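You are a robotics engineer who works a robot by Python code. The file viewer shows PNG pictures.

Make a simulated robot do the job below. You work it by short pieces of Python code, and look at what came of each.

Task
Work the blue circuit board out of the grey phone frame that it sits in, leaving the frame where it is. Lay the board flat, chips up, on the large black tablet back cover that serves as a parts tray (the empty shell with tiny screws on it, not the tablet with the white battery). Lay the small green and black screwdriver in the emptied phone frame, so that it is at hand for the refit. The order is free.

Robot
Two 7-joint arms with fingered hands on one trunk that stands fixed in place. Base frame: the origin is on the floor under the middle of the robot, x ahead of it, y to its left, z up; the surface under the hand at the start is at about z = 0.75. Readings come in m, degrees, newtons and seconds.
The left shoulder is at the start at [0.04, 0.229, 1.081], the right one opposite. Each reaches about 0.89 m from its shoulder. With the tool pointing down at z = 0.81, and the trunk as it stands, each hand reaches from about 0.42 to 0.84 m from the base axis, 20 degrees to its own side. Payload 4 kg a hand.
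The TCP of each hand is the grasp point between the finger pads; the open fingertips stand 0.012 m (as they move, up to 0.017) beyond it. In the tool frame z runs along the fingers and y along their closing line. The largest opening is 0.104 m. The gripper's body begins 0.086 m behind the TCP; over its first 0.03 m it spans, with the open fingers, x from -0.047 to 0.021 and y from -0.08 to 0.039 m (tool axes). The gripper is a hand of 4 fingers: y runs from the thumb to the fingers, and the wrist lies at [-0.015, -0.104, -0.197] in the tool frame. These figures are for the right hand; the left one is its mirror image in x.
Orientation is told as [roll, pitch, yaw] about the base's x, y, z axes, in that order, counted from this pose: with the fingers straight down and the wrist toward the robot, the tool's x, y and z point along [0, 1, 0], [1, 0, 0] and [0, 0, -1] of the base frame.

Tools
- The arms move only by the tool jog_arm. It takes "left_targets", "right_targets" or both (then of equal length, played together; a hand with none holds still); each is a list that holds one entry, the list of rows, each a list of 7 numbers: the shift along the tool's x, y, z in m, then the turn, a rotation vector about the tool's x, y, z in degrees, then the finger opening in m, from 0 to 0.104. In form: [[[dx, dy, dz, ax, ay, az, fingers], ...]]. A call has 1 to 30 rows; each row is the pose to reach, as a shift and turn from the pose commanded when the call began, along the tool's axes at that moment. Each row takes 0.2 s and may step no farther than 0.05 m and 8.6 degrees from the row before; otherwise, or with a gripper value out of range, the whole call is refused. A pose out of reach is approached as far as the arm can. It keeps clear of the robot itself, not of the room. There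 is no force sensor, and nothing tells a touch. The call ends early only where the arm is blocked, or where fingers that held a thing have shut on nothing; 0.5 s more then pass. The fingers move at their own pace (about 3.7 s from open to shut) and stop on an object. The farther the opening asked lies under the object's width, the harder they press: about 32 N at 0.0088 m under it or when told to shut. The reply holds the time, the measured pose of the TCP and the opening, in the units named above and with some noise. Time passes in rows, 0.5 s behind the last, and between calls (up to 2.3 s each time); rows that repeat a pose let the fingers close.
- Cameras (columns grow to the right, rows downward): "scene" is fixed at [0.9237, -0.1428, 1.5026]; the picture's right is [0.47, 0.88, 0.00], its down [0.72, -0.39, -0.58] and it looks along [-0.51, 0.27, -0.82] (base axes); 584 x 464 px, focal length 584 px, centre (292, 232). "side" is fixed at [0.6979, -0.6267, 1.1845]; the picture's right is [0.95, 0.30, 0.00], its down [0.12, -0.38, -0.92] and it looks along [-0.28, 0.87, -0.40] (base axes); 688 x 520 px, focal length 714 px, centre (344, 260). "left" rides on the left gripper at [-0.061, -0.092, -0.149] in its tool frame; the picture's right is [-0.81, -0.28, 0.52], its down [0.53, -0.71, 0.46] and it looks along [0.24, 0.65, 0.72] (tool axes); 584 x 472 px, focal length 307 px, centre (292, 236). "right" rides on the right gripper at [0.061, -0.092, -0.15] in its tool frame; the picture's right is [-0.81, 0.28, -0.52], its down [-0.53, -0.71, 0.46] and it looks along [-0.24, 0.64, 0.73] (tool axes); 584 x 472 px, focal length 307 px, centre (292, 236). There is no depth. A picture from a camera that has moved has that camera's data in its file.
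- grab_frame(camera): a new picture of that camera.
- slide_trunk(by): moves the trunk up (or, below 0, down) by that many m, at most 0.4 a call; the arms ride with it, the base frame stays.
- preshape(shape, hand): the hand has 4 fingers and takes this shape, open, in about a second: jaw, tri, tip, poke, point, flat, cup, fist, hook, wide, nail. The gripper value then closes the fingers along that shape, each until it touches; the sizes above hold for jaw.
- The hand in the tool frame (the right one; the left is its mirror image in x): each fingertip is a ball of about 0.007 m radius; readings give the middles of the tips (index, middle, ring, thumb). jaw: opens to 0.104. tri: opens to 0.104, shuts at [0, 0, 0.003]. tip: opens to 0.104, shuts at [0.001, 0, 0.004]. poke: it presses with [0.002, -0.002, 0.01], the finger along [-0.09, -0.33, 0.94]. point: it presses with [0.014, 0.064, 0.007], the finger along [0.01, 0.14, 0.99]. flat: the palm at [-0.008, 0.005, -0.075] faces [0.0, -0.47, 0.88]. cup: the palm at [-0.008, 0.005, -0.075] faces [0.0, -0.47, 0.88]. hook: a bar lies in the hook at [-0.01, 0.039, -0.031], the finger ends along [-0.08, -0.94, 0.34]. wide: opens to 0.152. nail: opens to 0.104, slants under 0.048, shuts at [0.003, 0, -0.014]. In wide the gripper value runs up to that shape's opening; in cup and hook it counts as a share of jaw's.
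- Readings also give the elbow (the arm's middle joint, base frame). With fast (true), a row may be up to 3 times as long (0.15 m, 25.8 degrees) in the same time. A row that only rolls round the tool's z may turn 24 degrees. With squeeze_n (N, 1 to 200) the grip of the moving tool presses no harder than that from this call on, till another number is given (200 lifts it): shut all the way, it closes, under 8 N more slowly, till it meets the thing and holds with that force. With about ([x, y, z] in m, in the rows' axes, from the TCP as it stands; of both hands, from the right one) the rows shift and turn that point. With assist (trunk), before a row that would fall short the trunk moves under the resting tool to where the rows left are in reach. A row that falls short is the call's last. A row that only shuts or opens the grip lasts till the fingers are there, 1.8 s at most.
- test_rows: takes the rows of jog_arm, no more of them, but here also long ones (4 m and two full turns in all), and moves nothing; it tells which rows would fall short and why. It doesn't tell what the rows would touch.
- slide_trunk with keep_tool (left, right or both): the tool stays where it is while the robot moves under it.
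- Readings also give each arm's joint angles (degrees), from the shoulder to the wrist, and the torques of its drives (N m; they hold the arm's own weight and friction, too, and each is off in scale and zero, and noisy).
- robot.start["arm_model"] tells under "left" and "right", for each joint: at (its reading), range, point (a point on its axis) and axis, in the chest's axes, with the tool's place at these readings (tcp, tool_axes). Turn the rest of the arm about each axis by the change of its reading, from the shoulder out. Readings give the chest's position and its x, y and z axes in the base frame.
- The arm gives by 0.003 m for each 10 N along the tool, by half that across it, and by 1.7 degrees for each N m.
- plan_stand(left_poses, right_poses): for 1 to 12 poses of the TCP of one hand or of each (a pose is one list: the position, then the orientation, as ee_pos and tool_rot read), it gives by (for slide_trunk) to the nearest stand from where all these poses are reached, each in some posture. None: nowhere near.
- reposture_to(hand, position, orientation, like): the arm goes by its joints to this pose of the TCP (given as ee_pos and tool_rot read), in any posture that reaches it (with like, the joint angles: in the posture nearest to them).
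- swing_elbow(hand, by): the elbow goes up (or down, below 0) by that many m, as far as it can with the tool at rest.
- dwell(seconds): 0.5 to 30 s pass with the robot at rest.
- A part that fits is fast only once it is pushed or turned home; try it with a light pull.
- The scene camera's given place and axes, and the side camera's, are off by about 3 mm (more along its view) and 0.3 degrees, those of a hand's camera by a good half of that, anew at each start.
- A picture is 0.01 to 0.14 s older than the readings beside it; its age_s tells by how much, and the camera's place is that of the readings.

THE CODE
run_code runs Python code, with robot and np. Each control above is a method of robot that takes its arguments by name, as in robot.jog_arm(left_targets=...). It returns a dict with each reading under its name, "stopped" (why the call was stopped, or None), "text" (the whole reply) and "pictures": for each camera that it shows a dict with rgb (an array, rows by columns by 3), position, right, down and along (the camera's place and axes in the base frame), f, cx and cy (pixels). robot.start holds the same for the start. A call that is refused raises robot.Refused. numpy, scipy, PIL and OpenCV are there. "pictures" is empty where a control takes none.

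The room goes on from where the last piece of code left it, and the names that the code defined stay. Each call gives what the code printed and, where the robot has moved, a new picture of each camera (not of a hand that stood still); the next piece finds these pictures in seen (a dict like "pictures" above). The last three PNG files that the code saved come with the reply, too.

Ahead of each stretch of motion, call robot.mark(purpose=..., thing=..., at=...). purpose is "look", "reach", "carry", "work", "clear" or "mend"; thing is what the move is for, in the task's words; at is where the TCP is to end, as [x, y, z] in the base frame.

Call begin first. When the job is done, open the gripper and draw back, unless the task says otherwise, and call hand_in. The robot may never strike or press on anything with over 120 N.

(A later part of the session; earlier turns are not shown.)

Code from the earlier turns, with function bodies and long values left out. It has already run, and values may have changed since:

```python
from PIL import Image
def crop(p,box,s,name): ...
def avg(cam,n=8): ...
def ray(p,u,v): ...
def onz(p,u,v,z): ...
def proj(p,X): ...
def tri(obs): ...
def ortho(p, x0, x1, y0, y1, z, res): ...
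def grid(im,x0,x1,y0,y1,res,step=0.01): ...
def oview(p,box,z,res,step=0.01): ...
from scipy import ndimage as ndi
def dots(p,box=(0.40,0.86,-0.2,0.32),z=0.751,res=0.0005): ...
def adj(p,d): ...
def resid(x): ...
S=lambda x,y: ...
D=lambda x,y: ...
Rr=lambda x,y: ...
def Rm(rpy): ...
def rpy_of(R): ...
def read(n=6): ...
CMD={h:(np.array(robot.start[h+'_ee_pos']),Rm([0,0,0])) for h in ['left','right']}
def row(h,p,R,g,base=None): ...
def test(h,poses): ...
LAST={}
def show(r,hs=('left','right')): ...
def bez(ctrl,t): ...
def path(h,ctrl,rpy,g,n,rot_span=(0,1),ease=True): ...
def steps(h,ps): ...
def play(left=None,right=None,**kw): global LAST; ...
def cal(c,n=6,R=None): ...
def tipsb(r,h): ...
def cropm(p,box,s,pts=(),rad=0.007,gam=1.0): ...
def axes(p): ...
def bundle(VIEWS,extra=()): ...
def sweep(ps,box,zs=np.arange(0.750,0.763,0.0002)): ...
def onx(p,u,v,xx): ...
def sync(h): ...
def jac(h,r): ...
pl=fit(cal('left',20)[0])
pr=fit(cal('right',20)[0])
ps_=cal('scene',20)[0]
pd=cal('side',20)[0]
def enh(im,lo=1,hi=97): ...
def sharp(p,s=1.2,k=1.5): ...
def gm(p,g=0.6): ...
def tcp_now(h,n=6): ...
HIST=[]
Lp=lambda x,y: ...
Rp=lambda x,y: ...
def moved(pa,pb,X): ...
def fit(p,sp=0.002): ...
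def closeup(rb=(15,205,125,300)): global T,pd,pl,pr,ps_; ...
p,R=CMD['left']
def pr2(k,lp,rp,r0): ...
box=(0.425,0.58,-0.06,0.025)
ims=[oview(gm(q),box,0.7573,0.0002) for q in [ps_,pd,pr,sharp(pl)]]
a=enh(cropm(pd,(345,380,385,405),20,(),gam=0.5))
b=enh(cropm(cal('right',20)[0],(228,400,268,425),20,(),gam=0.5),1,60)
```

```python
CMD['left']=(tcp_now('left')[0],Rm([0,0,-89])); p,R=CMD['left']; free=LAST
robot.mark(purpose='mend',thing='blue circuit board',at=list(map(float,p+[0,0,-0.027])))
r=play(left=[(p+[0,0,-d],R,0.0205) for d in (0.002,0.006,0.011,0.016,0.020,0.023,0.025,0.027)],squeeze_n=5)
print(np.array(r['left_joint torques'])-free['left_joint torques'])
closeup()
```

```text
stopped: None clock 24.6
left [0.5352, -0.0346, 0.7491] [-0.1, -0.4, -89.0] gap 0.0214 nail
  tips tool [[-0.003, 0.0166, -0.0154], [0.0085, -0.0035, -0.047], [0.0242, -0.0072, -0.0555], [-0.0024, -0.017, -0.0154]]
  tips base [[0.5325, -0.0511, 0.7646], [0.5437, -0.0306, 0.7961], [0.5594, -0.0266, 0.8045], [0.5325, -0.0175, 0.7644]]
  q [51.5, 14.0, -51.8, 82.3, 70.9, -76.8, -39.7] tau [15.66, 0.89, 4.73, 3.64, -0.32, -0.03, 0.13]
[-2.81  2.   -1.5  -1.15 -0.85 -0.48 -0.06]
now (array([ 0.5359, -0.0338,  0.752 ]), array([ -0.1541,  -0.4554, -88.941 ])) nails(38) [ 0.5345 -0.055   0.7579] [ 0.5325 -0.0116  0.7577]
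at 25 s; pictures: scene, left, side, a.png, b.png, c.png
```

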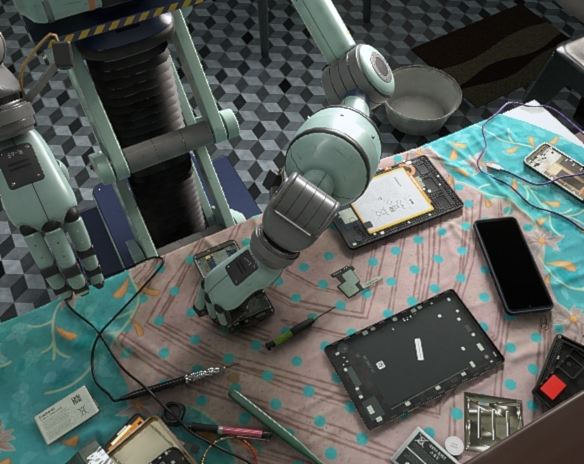

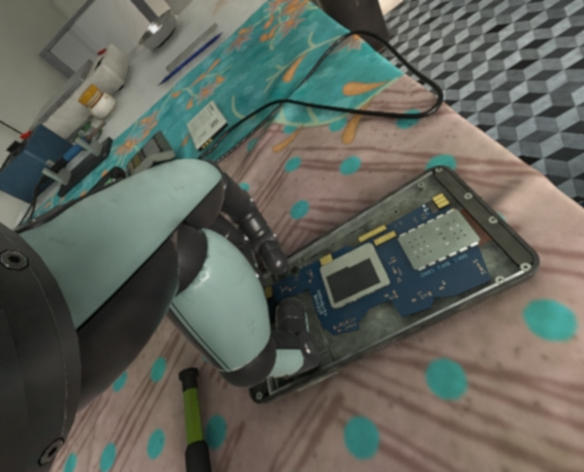

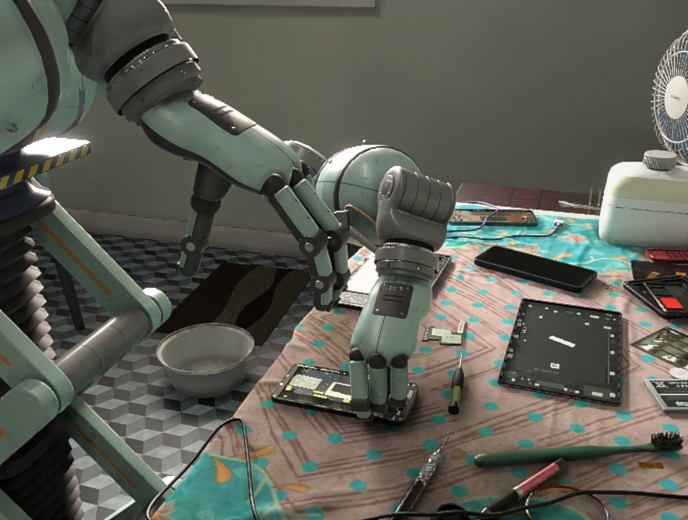

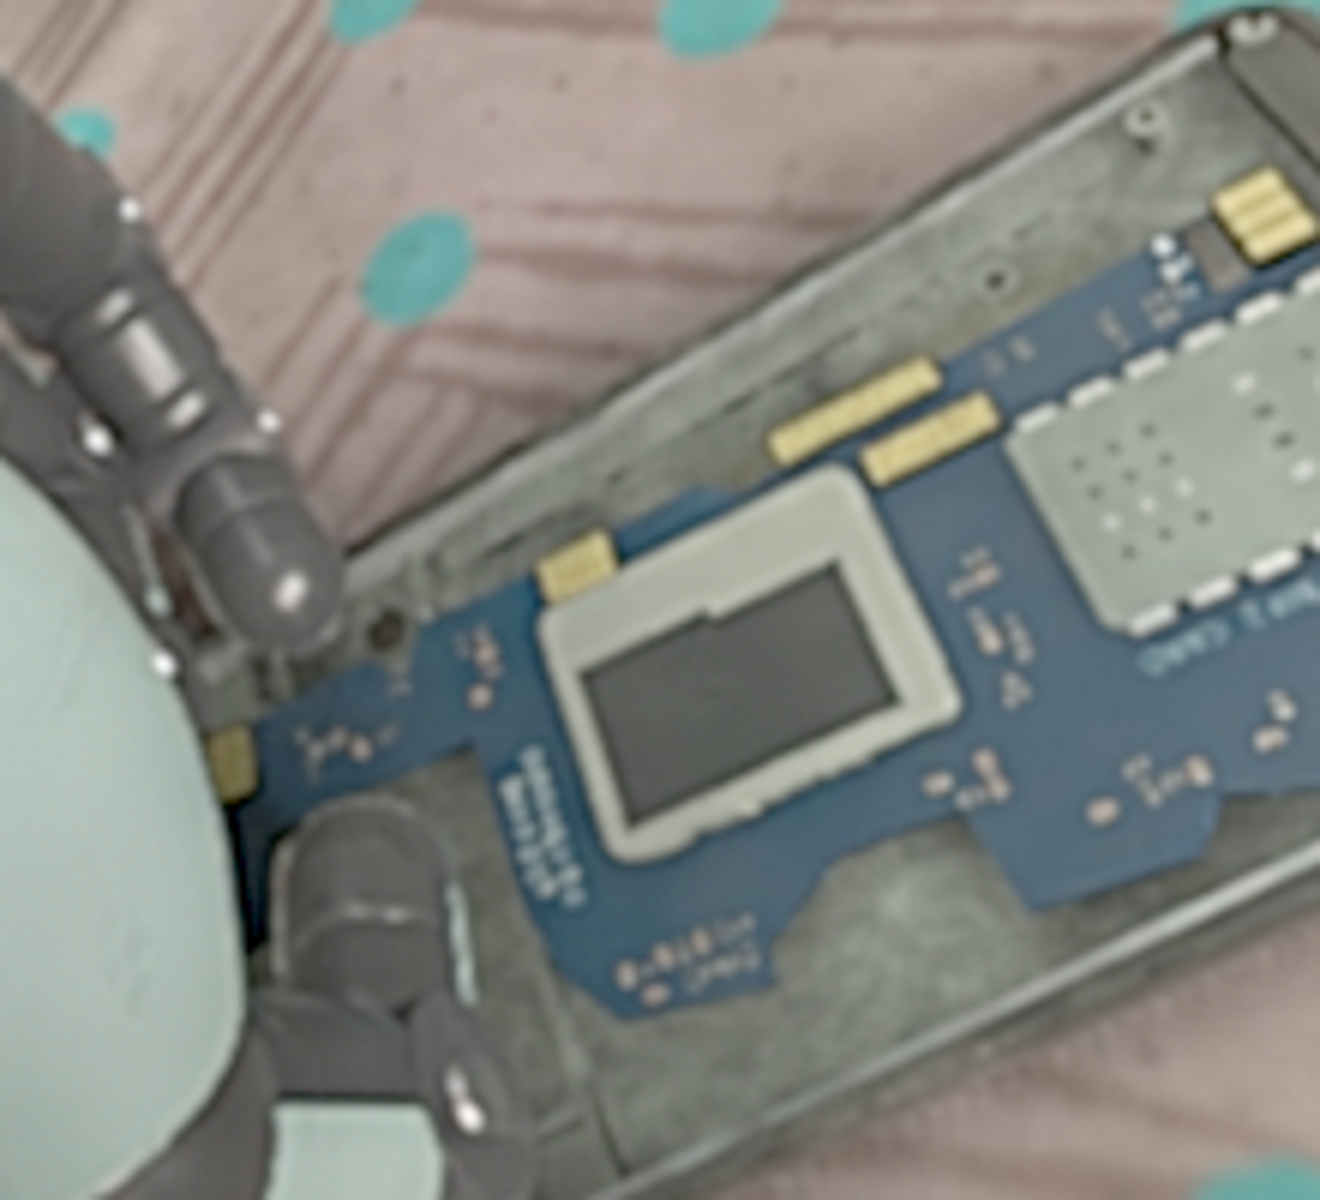

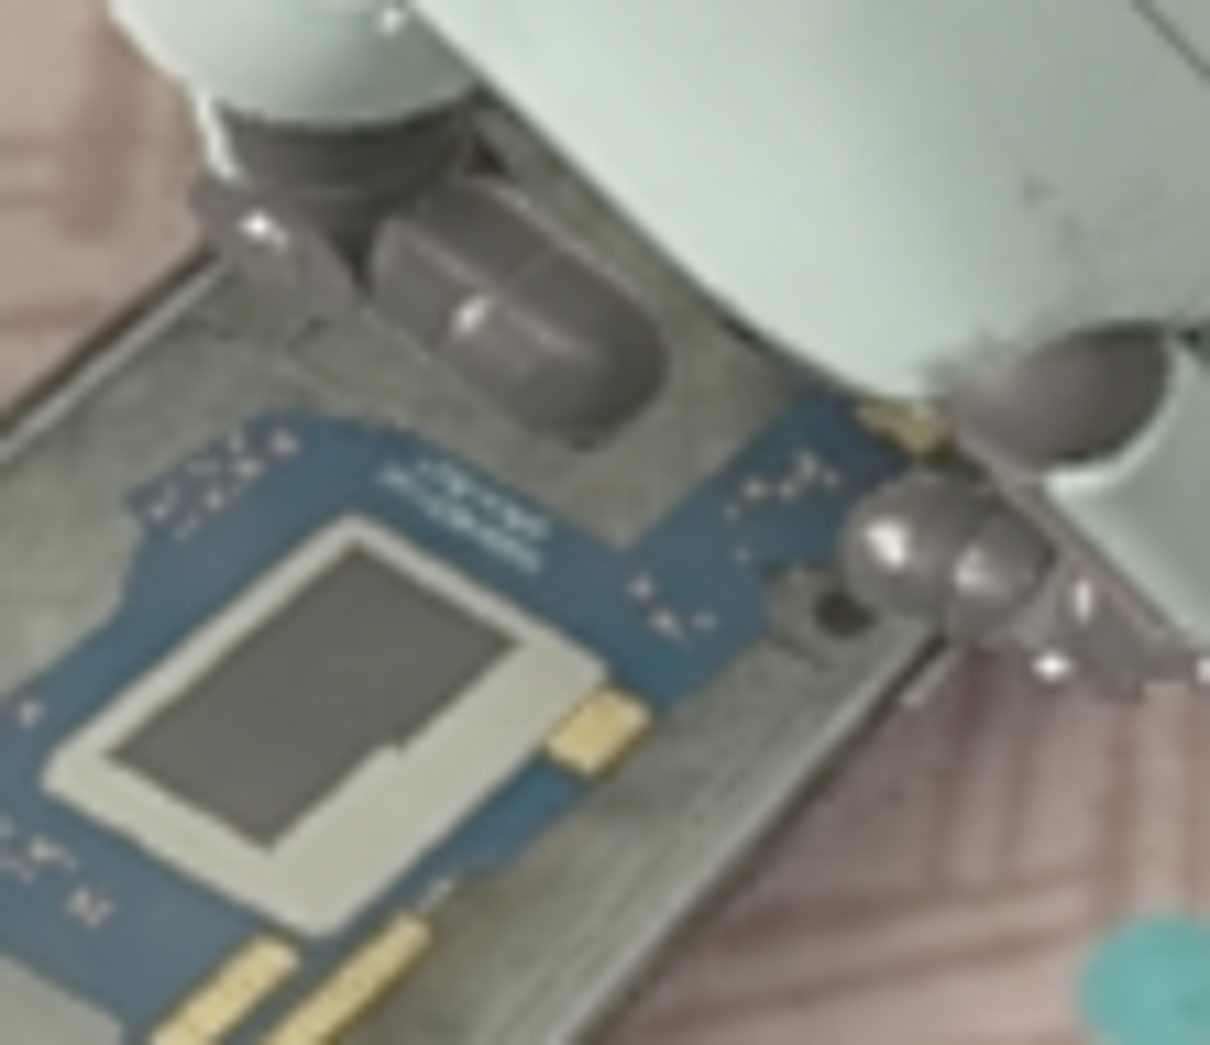

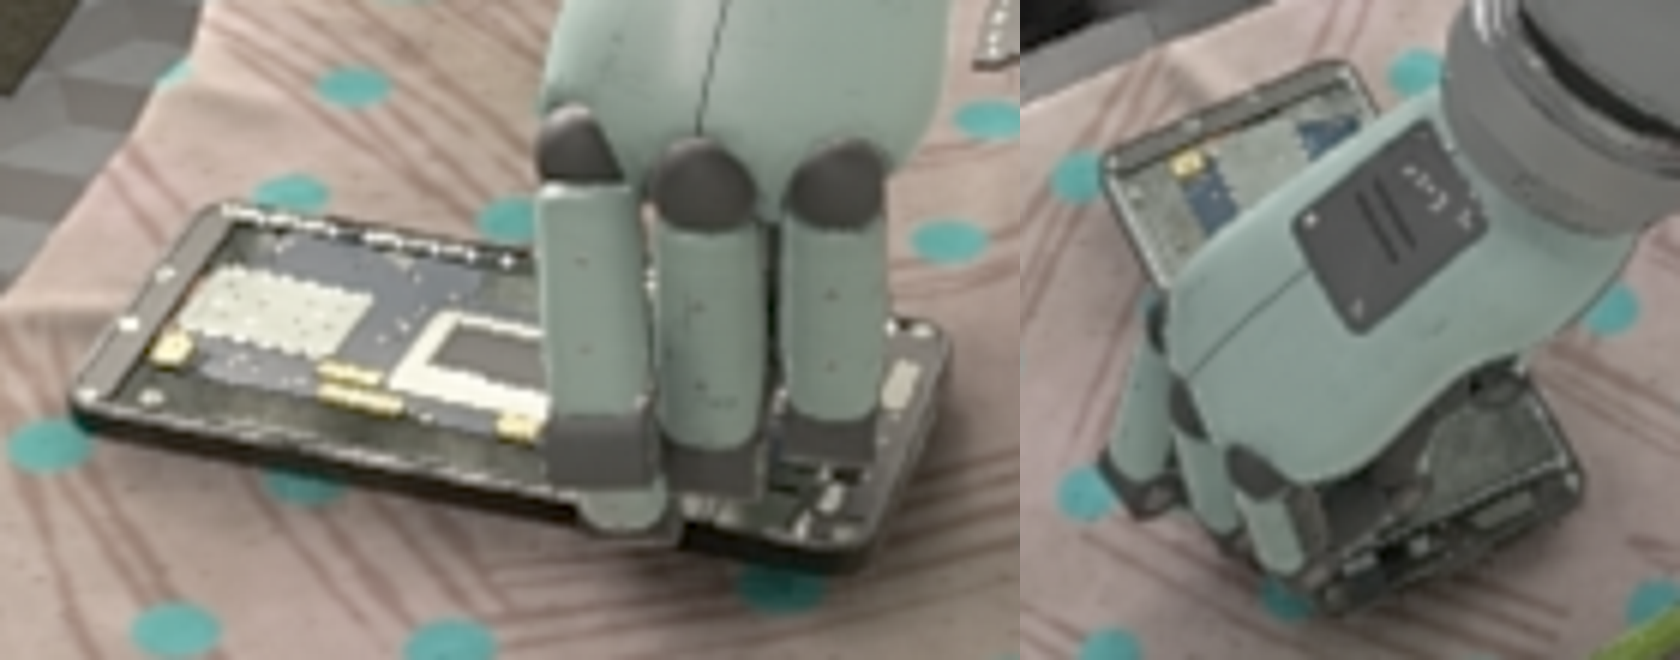

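```python
p,R=CMD['left']
robot.mark(purpose='reach',thing='blue circuit board',at=list(map(float,p+[0,0.0015,0])))
r=play(left=[(p+[0,0.0015,-0.0003],R,0.0205),(p+[0,0.0015,-0.0003],R,0.0)],squeeze_n=5)
print(np.array(r['left_joint torques'])-free['left_joint torques'])
closeup()
```

```text
stopped: None clock 26.2
left [0.538, -0.0343, 0.7469] [-0.1, -0.4, -88.9] gap 0.0091 nail
  tips tool [[-0.0042, 0.0109, -0.0147], [0.0088, -0.0045, -0.0514], [0.0257, -0.0069, -0.06], [-0.003, -0.0133, -0.0158]]
  tips base [[0.534, -0.0452, 0.7617], [0.5468, -0.0293, 0.7983], [0.5637, -0.0265, 0.8068], [0.5348, -0.0209, 0.7626]]
  q [51.3, 14.2, -51.8, 82.3, 70.8, -76.6, -39.8] tau [15.72, 0.47, 4.34, 3.93, 0.13, -0.35, 0.22]
[-2.75  1.58 -1.89 -0.86 -0.4  -0.8   0.03]
now (array([ 0.5365, -0.0313,  0.7482]), array([ -0.0009,  -0.3764, -88.9771])) nails(38) [ 0.5352 -0.0537  0.7563] [ 0.5332 -0.0103  0.756 ]
at 26 s; pictures: scene, left, side, a.png, b.png, c.png
```

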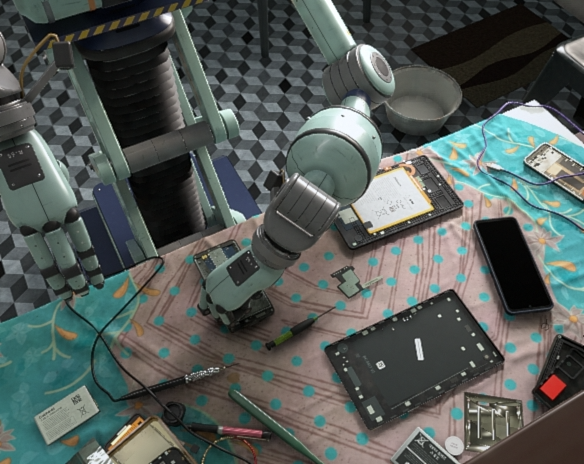

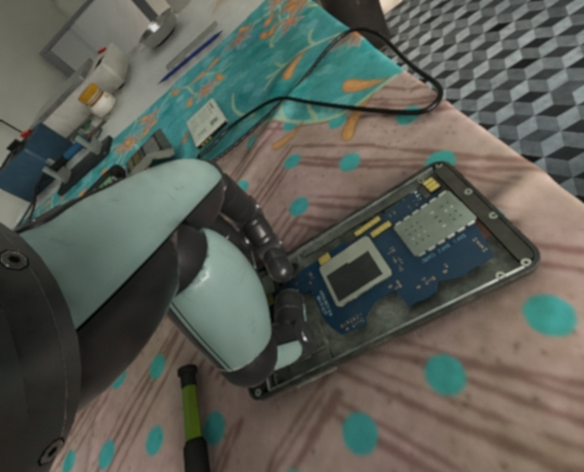

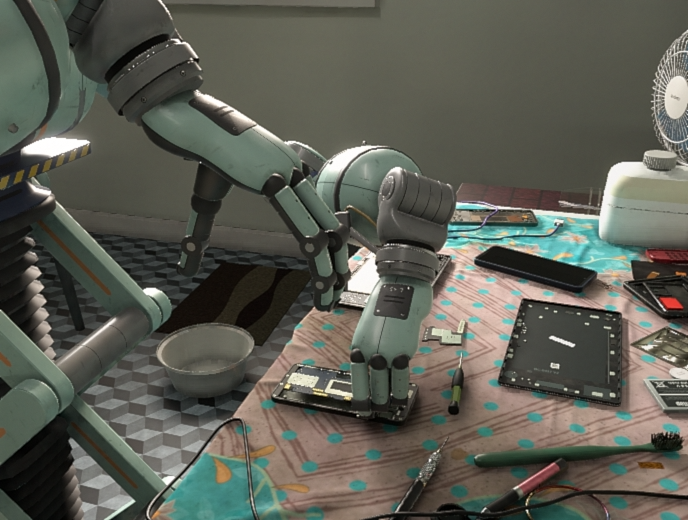

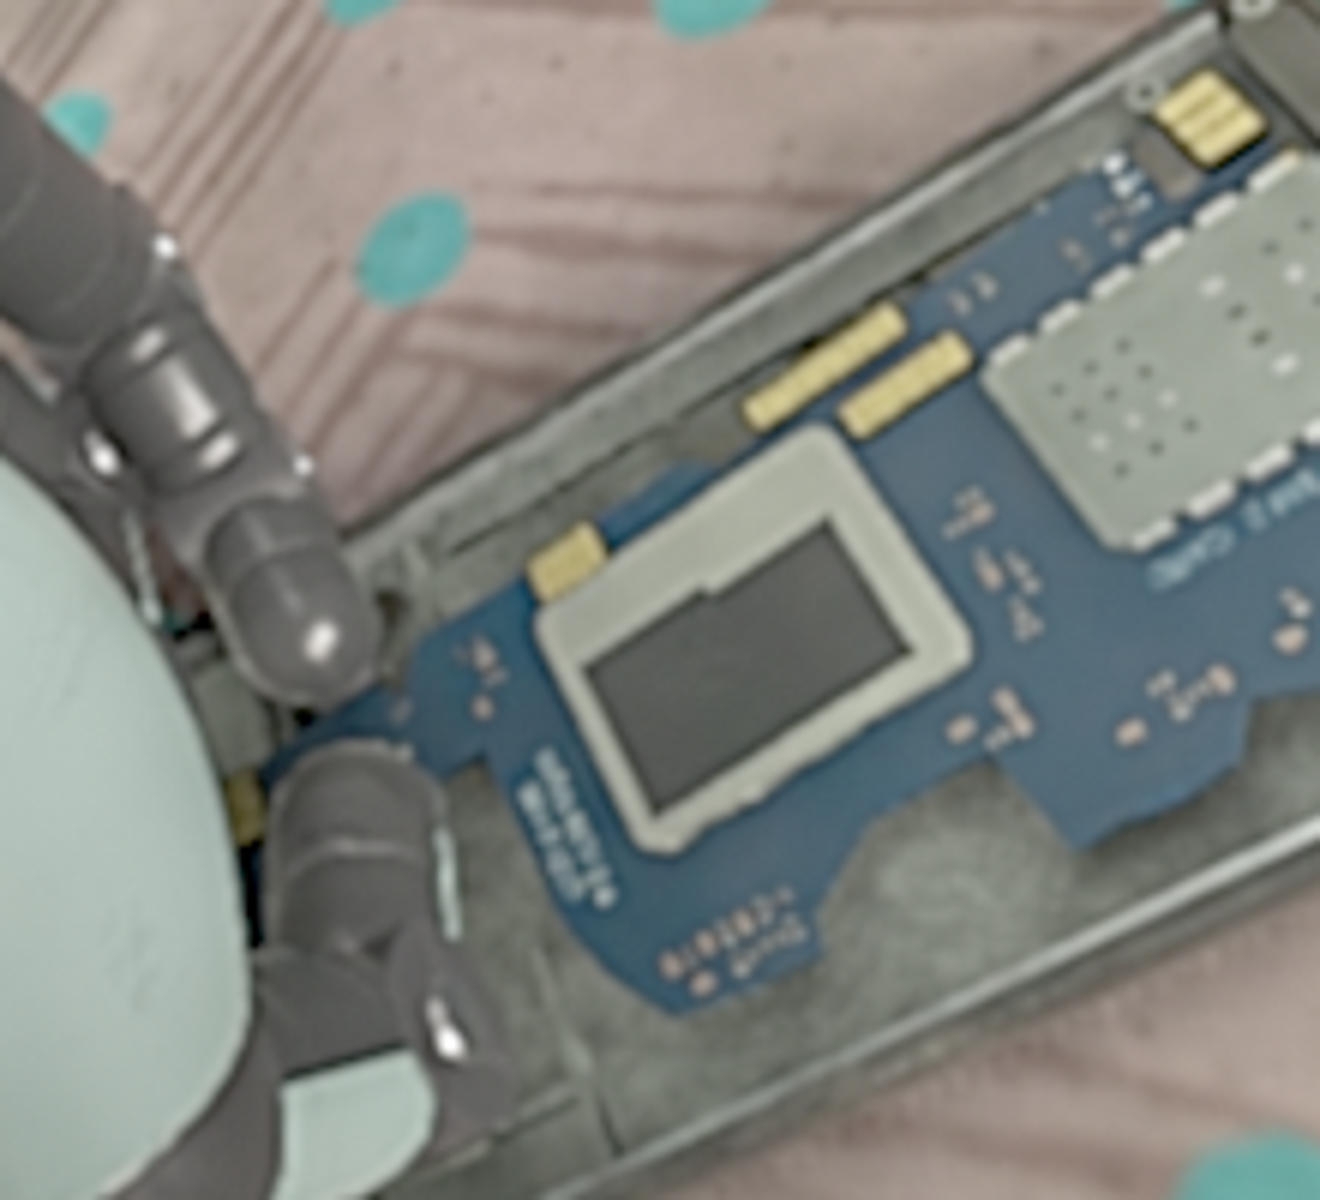

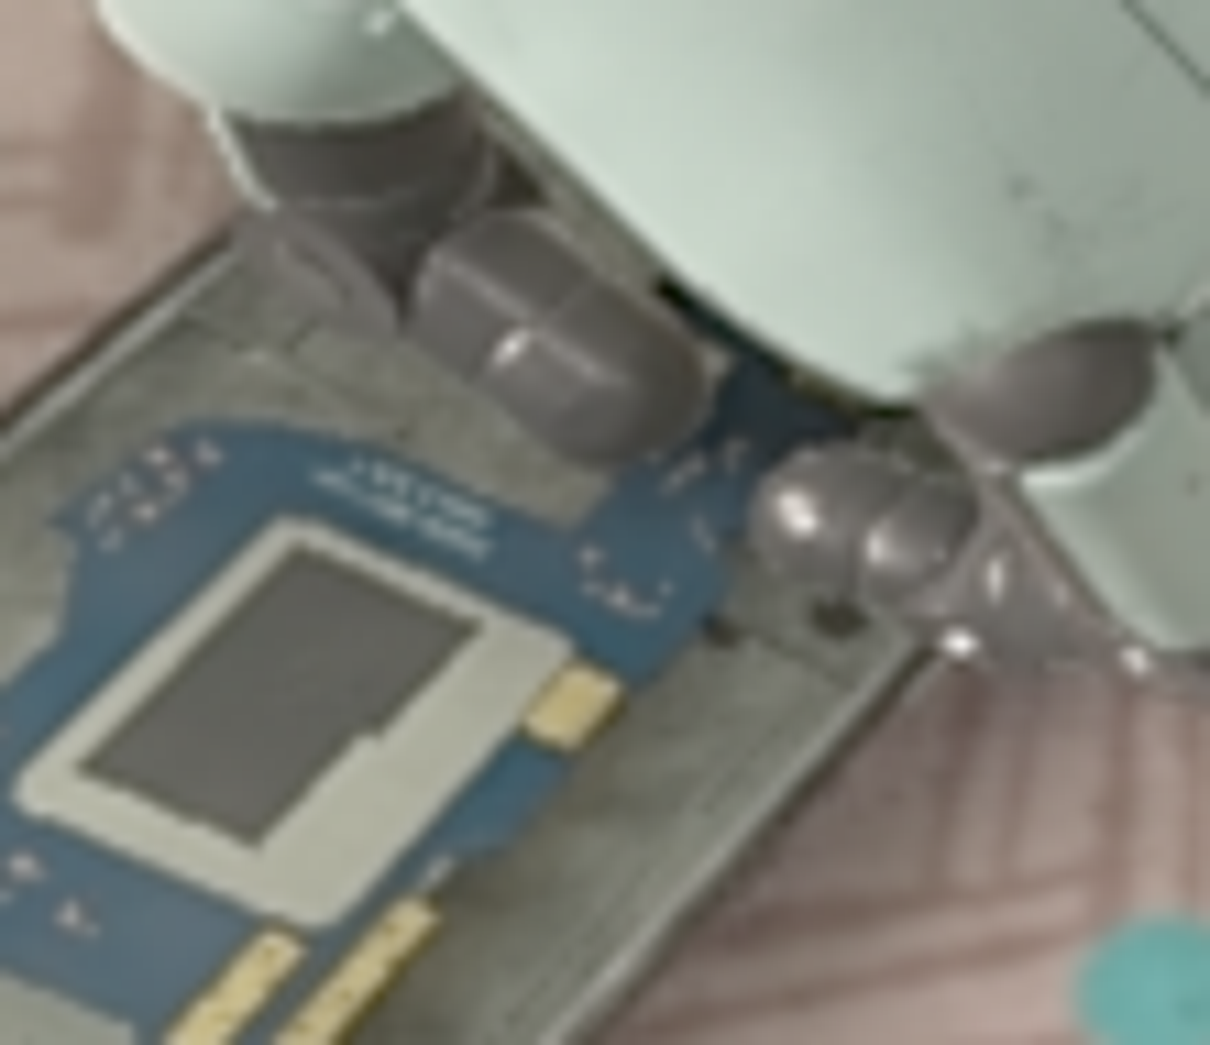

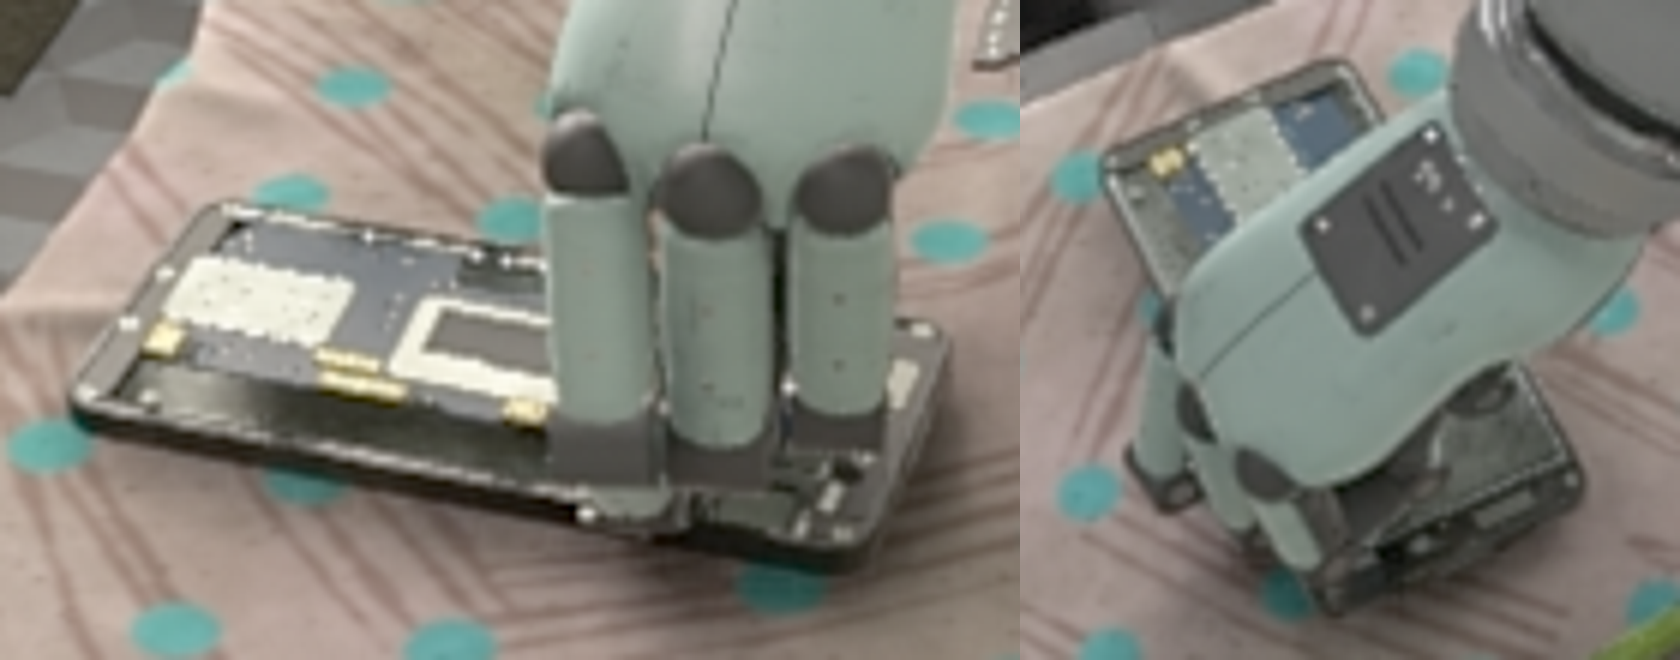

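```python
for n,l,r_ in [('chipA',(828,517),(255,847)),('chipB',(914,650),(75,768)),('chipC',(657,818),(300,543)),('chipD',(583,668),(480,625)),('goldD',(568,563),(573,707)),('armcorner',(487,752),(572,530)),('smd',(484,707),(588,557))]: print(n,*pr2(-1,l,r_,15))
Sd=lambda x,y:(pd,260+x/6,330+y/6); Sc=lambda x,y:(ps_,180+(x-1020)/6,230+y/6); Lc=lambda x,y:(pl,230+x/6,165+y/6)
print('goldA',tri([Sd(163,337),Sc(1165,160),Lc(1210,115)]))
print('goldD',tri([Sd(527,409),Lc(568,563)]))
```

```text
chipA [ 0.4845 -0.0253  0.7619] [0.0, 0.0]
chipB [ 0.4837 -0.0108  0.7619] [0.1, 0.1]
chipC [ 0.5088 -0.0095  0.7604] [0.1, 0.1]
chipD [ 0.5095 -0.0251  0.7609] [0.1, 0.1]
goldD [ 0.507  -0.0356  0.7608] [0.0, 0.0]
armcorner [ 0.5216 -0.0242  0.7583] [0.2, 0.2]
smd [ 0.5197 -0.0273  0.76  ] [0.0, 0.0]
goldA (array([ 0.4414, -0.0388,  0.7646]), [0.1, 0.4, 0.3])
goldD (array([ 0.5071, -0.0355,  0.7609]), [0.1, 0.1])
at 26 s; pictures: none, as the robot has not moved
```

```python
p,R=CMD['left']; off=np.array([-0.0025,0,0]); c=p+R@off
ps=[]
for dz,a in [(0.0012,1),(0.0022,3.5),(0.0028,7.5),(0.0032,12.5),(0.0036,18),(0.004,24),(0.0043,30),(0.0046,35.5),(0.0048,40),(0.005,42)]:
    Rn=Rm([0,0,-89+a]); ps.append((c+[0,0,dz]-Rn@off,Rn,0.0))
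print(robot.test_rows(left_targets=[[row('left',*q) for q in ps]+[row('left',c+[0,0,0.01],Rm([0,0,0]),0)]])['text'])
robot.mark(purpose='work',thing='blue circuit board',at=list(map(float,ps[-1][0])))
r=play(left=ps)
closeup((15,215,150,320))
```

```text
every row is in reach
left fingertips at the last pose, as now bent (base frame): [[0.543, -0.036, 0.77], [0.529, -0.023, 0.807], [0.526, -0.007, 0.815], [0.52, -0.035, 0.771]]
stopped: None clock 28.5
left [0.5354, -0.0308, 0.7504] [-0.2, 0.2, -47.0] gap 0.0068 nail
  tips tool [[-0.0037, 0.0088, -0.0141], [0.0087, -0.0026, -0.0568], [0.0259, -0.0053, -0.0645], [-0.0029, -0.0127, -0.0155]]
  tips base [[0.5388, -0.0398, 0.7645], [0.5403, -0.023, 0.8072], [0.551, -0.0093, 0.8148], [0.5247, -0.0235, 0.766]]
  q [43.8, 15.7, -51.2, 99.4, 38.6, -76.2, 10.6] tau [16.21, -1.25, 5.67, 5.55, -0.08, 0.47, 0.26]
now (array([ 0.5337, -0.0279,  0.7513]), array([ -0.2822,   0.0226, -47.0797])) nails(38) [ 0.5476 -0.0463  0.7587] [ 0.5172 -0.0153  0.7589]
at 29 s; pictures: scene, left, side, a.png, b.png, c.png
```

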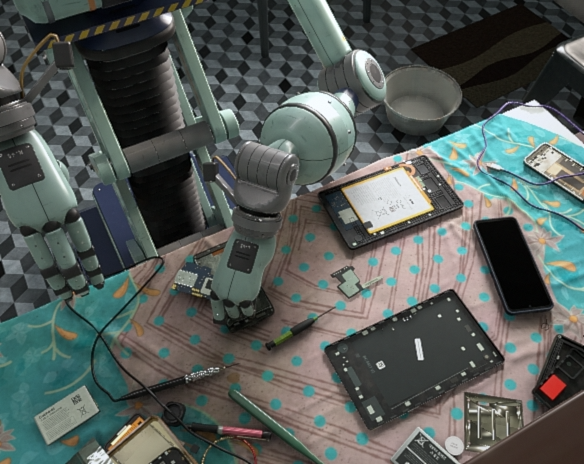

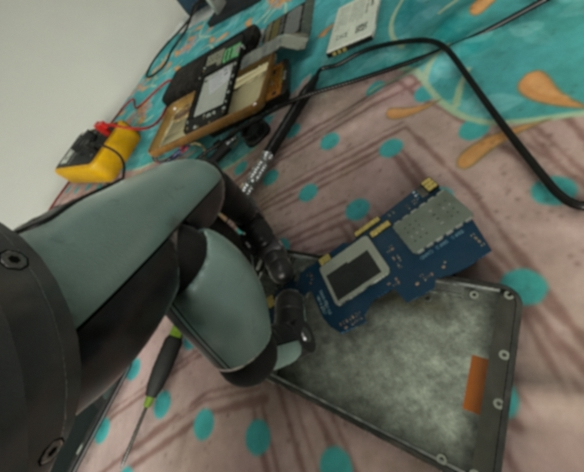

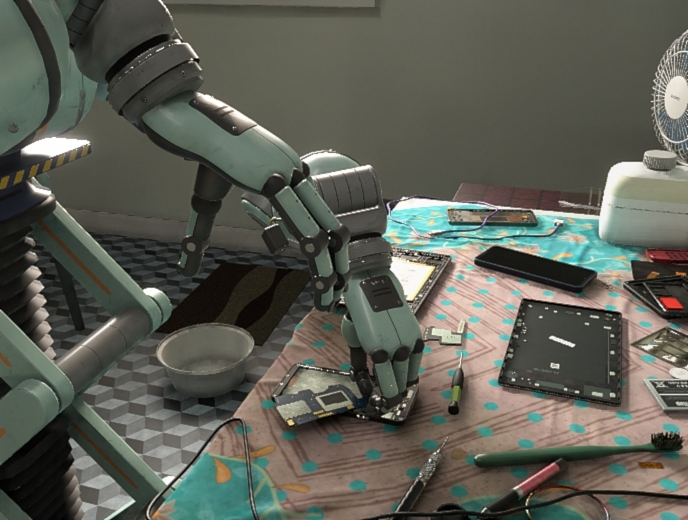

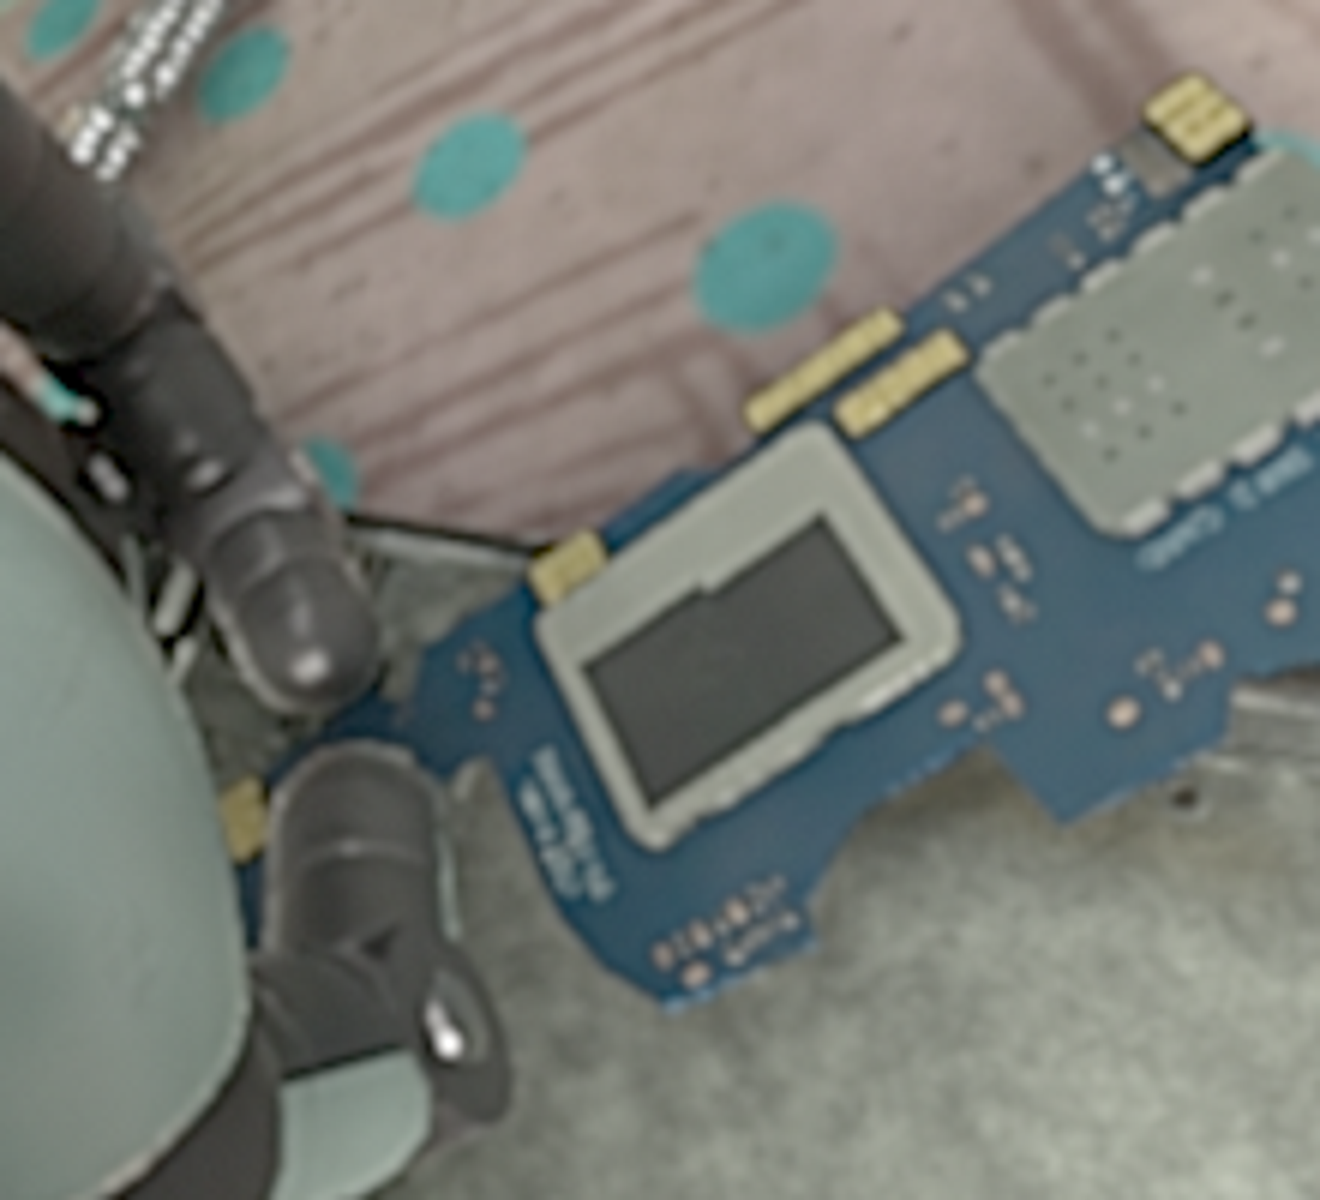

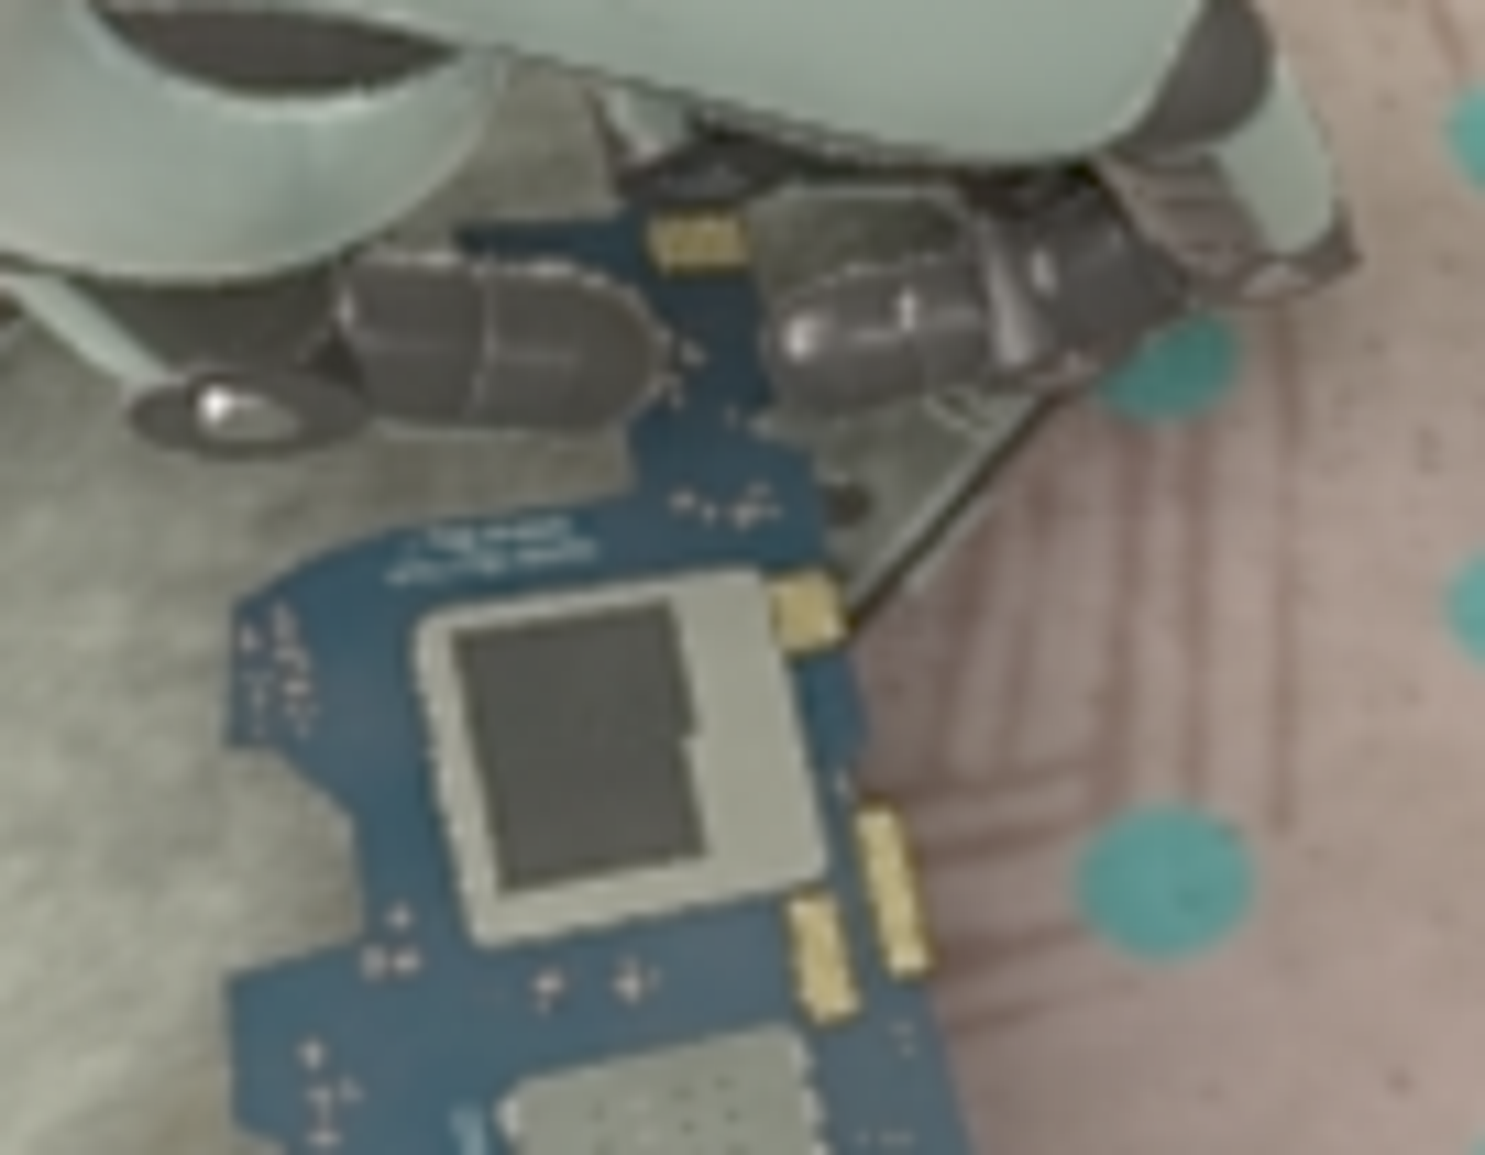

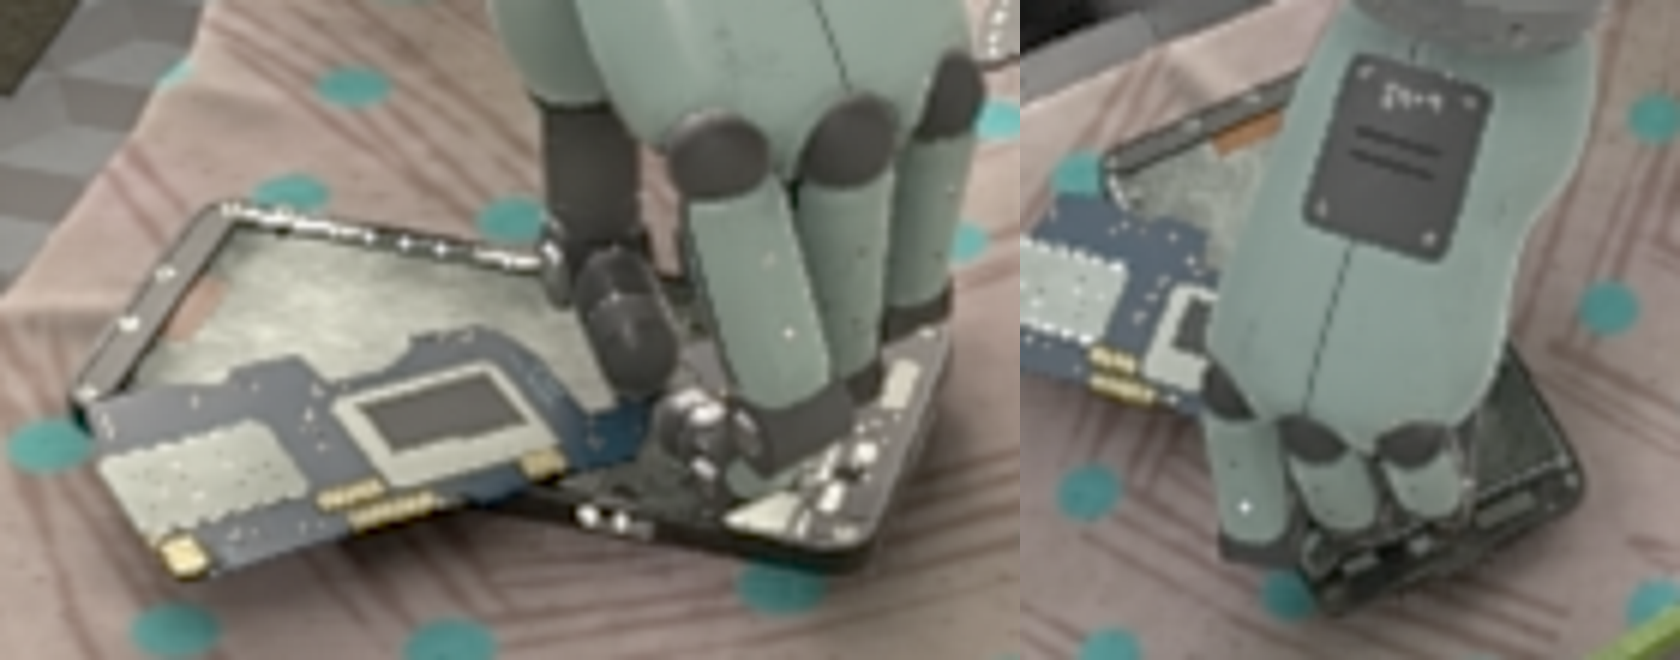

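```python
Rc=lambda x,y:(pr,15+x/11,215+y/11)
for n,l,r_ in [('chipA',(823,513),(708,855)),('chipB',(906,640),(500,895)),('chipC',(652,810),(452,632)),('chipD',(582,667),(670,600)),('goldD',(568,568),(806,612)),('armcorner',(487,757),(635,490)),('lobe',(667,1008),(235,600)),('notchcorner',(1063,825),(226,977))]: print(n,*tri([Lc(*l),Rc(*r_)]))
print('goldA',tri([Sd(185,554),Lc(1196,116)]))
```

```text
chipA [ 0.4916 -0.0595  0.7645] [0.0, 0.0]
chipB [ 0.481  -0.0492  0.7659] [0.1, 0.1]
chipC [ 0.4985 -0.0314  0.7645] [0.1, 0.1]
chipD [ 0.5099 -0.0424  0.7632] [0.1, 0.1]
goldD [ 0.5149 -0.0516  0.7626] [0.1, 0.1]
armcorner [ 0.518  -0.0331  0.7606] [0.2, 0.2]
lobe [ 0.493  -0.0168  0.7631] [0.3, 0.3]
notchcorner [ 0.4665 -0.0376  0.7651] [0.1, 0.1]
goldA (array([ 0.4693, -0.0982,  0.7664]), [0.1, 0.1])
at 29 s; pictures: none, as the robot has not moved
```

```python
p,R=CMD['left']; c=p+R@off
ps=[]
for s in (0.06,0.18,0.34,0.52,0.7,0.85,0.95,1):
    Rn=Rm([0,0,-47+18*s]); ps.append((c+np.array([0.002,0.016*s,0.008])*s-Rn@off,Rn,0.0))
robot.mark(purpose='carry',thing='blue circuit board',at=list(map(float,ps[-1][0])))
r=play(left=ps)
closeup((0,205,135,310))
def golds(p):
    im=p['rgb']; m=(im[...,0]>90)&(im[...,2]<0.68*im[...,1])&(im[...,1]>0.88*im[...,0])&(im[...,1]<1.1*im[...,0])
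    m[:, :290]=0; m[:150]=0; m[330:]=0; m[:,480:]=0
    lab,n=ndi.label(m); return [tuple(np.round(ndi.center_of_mass(lab==i)[::-1],1).tolist()) for i in range(1,n+1) if (lab==i).sum()>25]
for k in(-3,-2,-1): print(golds(HIST[k][0]))
```

```text
stopped: None clock 30.4
left [0.536, -0.0126, 0.7575] [0.0, 0.2, -28.9] gap 0.0064 nail
  tips tool [[-0.0044, 0.0091, -0.0133], [0.0087, -0.0026, -0.0568], [0.0259, -0.0053, -0.0645], [-0.002, -0.0124, -0.0154]]
  tips base [[0.5419, -0.0209, 0.7708], [0.5381, -0.0038, 0.8143], [0.5441, 0.0125, 0.822], [0.5242, -0.0084, 0.7729]]
  q [41.5, 14.7, -50.1, 104.1, 25.6, -84.0, 28.1] tau [16.35, -1.61, 5.29, 5.55, -0.27, 0.43, 0.27]
now (array([ 0.5348, -0.0127,  0.7583]), array([  0.0068,   0.216 , -28.9456])) nails(38) [ 0.5541 -0.0244  0.7664] [ 0.5155 -0.0044  0.7667]
[(430.9, 183.8), (367.0, 225.6), (380.3, 228.7), (324.3, 258.3)]
[(428.7, 183.9), (366.3, 226.0), (379.4, 228.4), (324.4, 259.0)]
[(432.7, 189.0), (368.5, 228.9), (381.6, 232.3), (325.3, 260.6)]
at 30 s; pictures: scene, left, side, a.png, b.png, c.png
```

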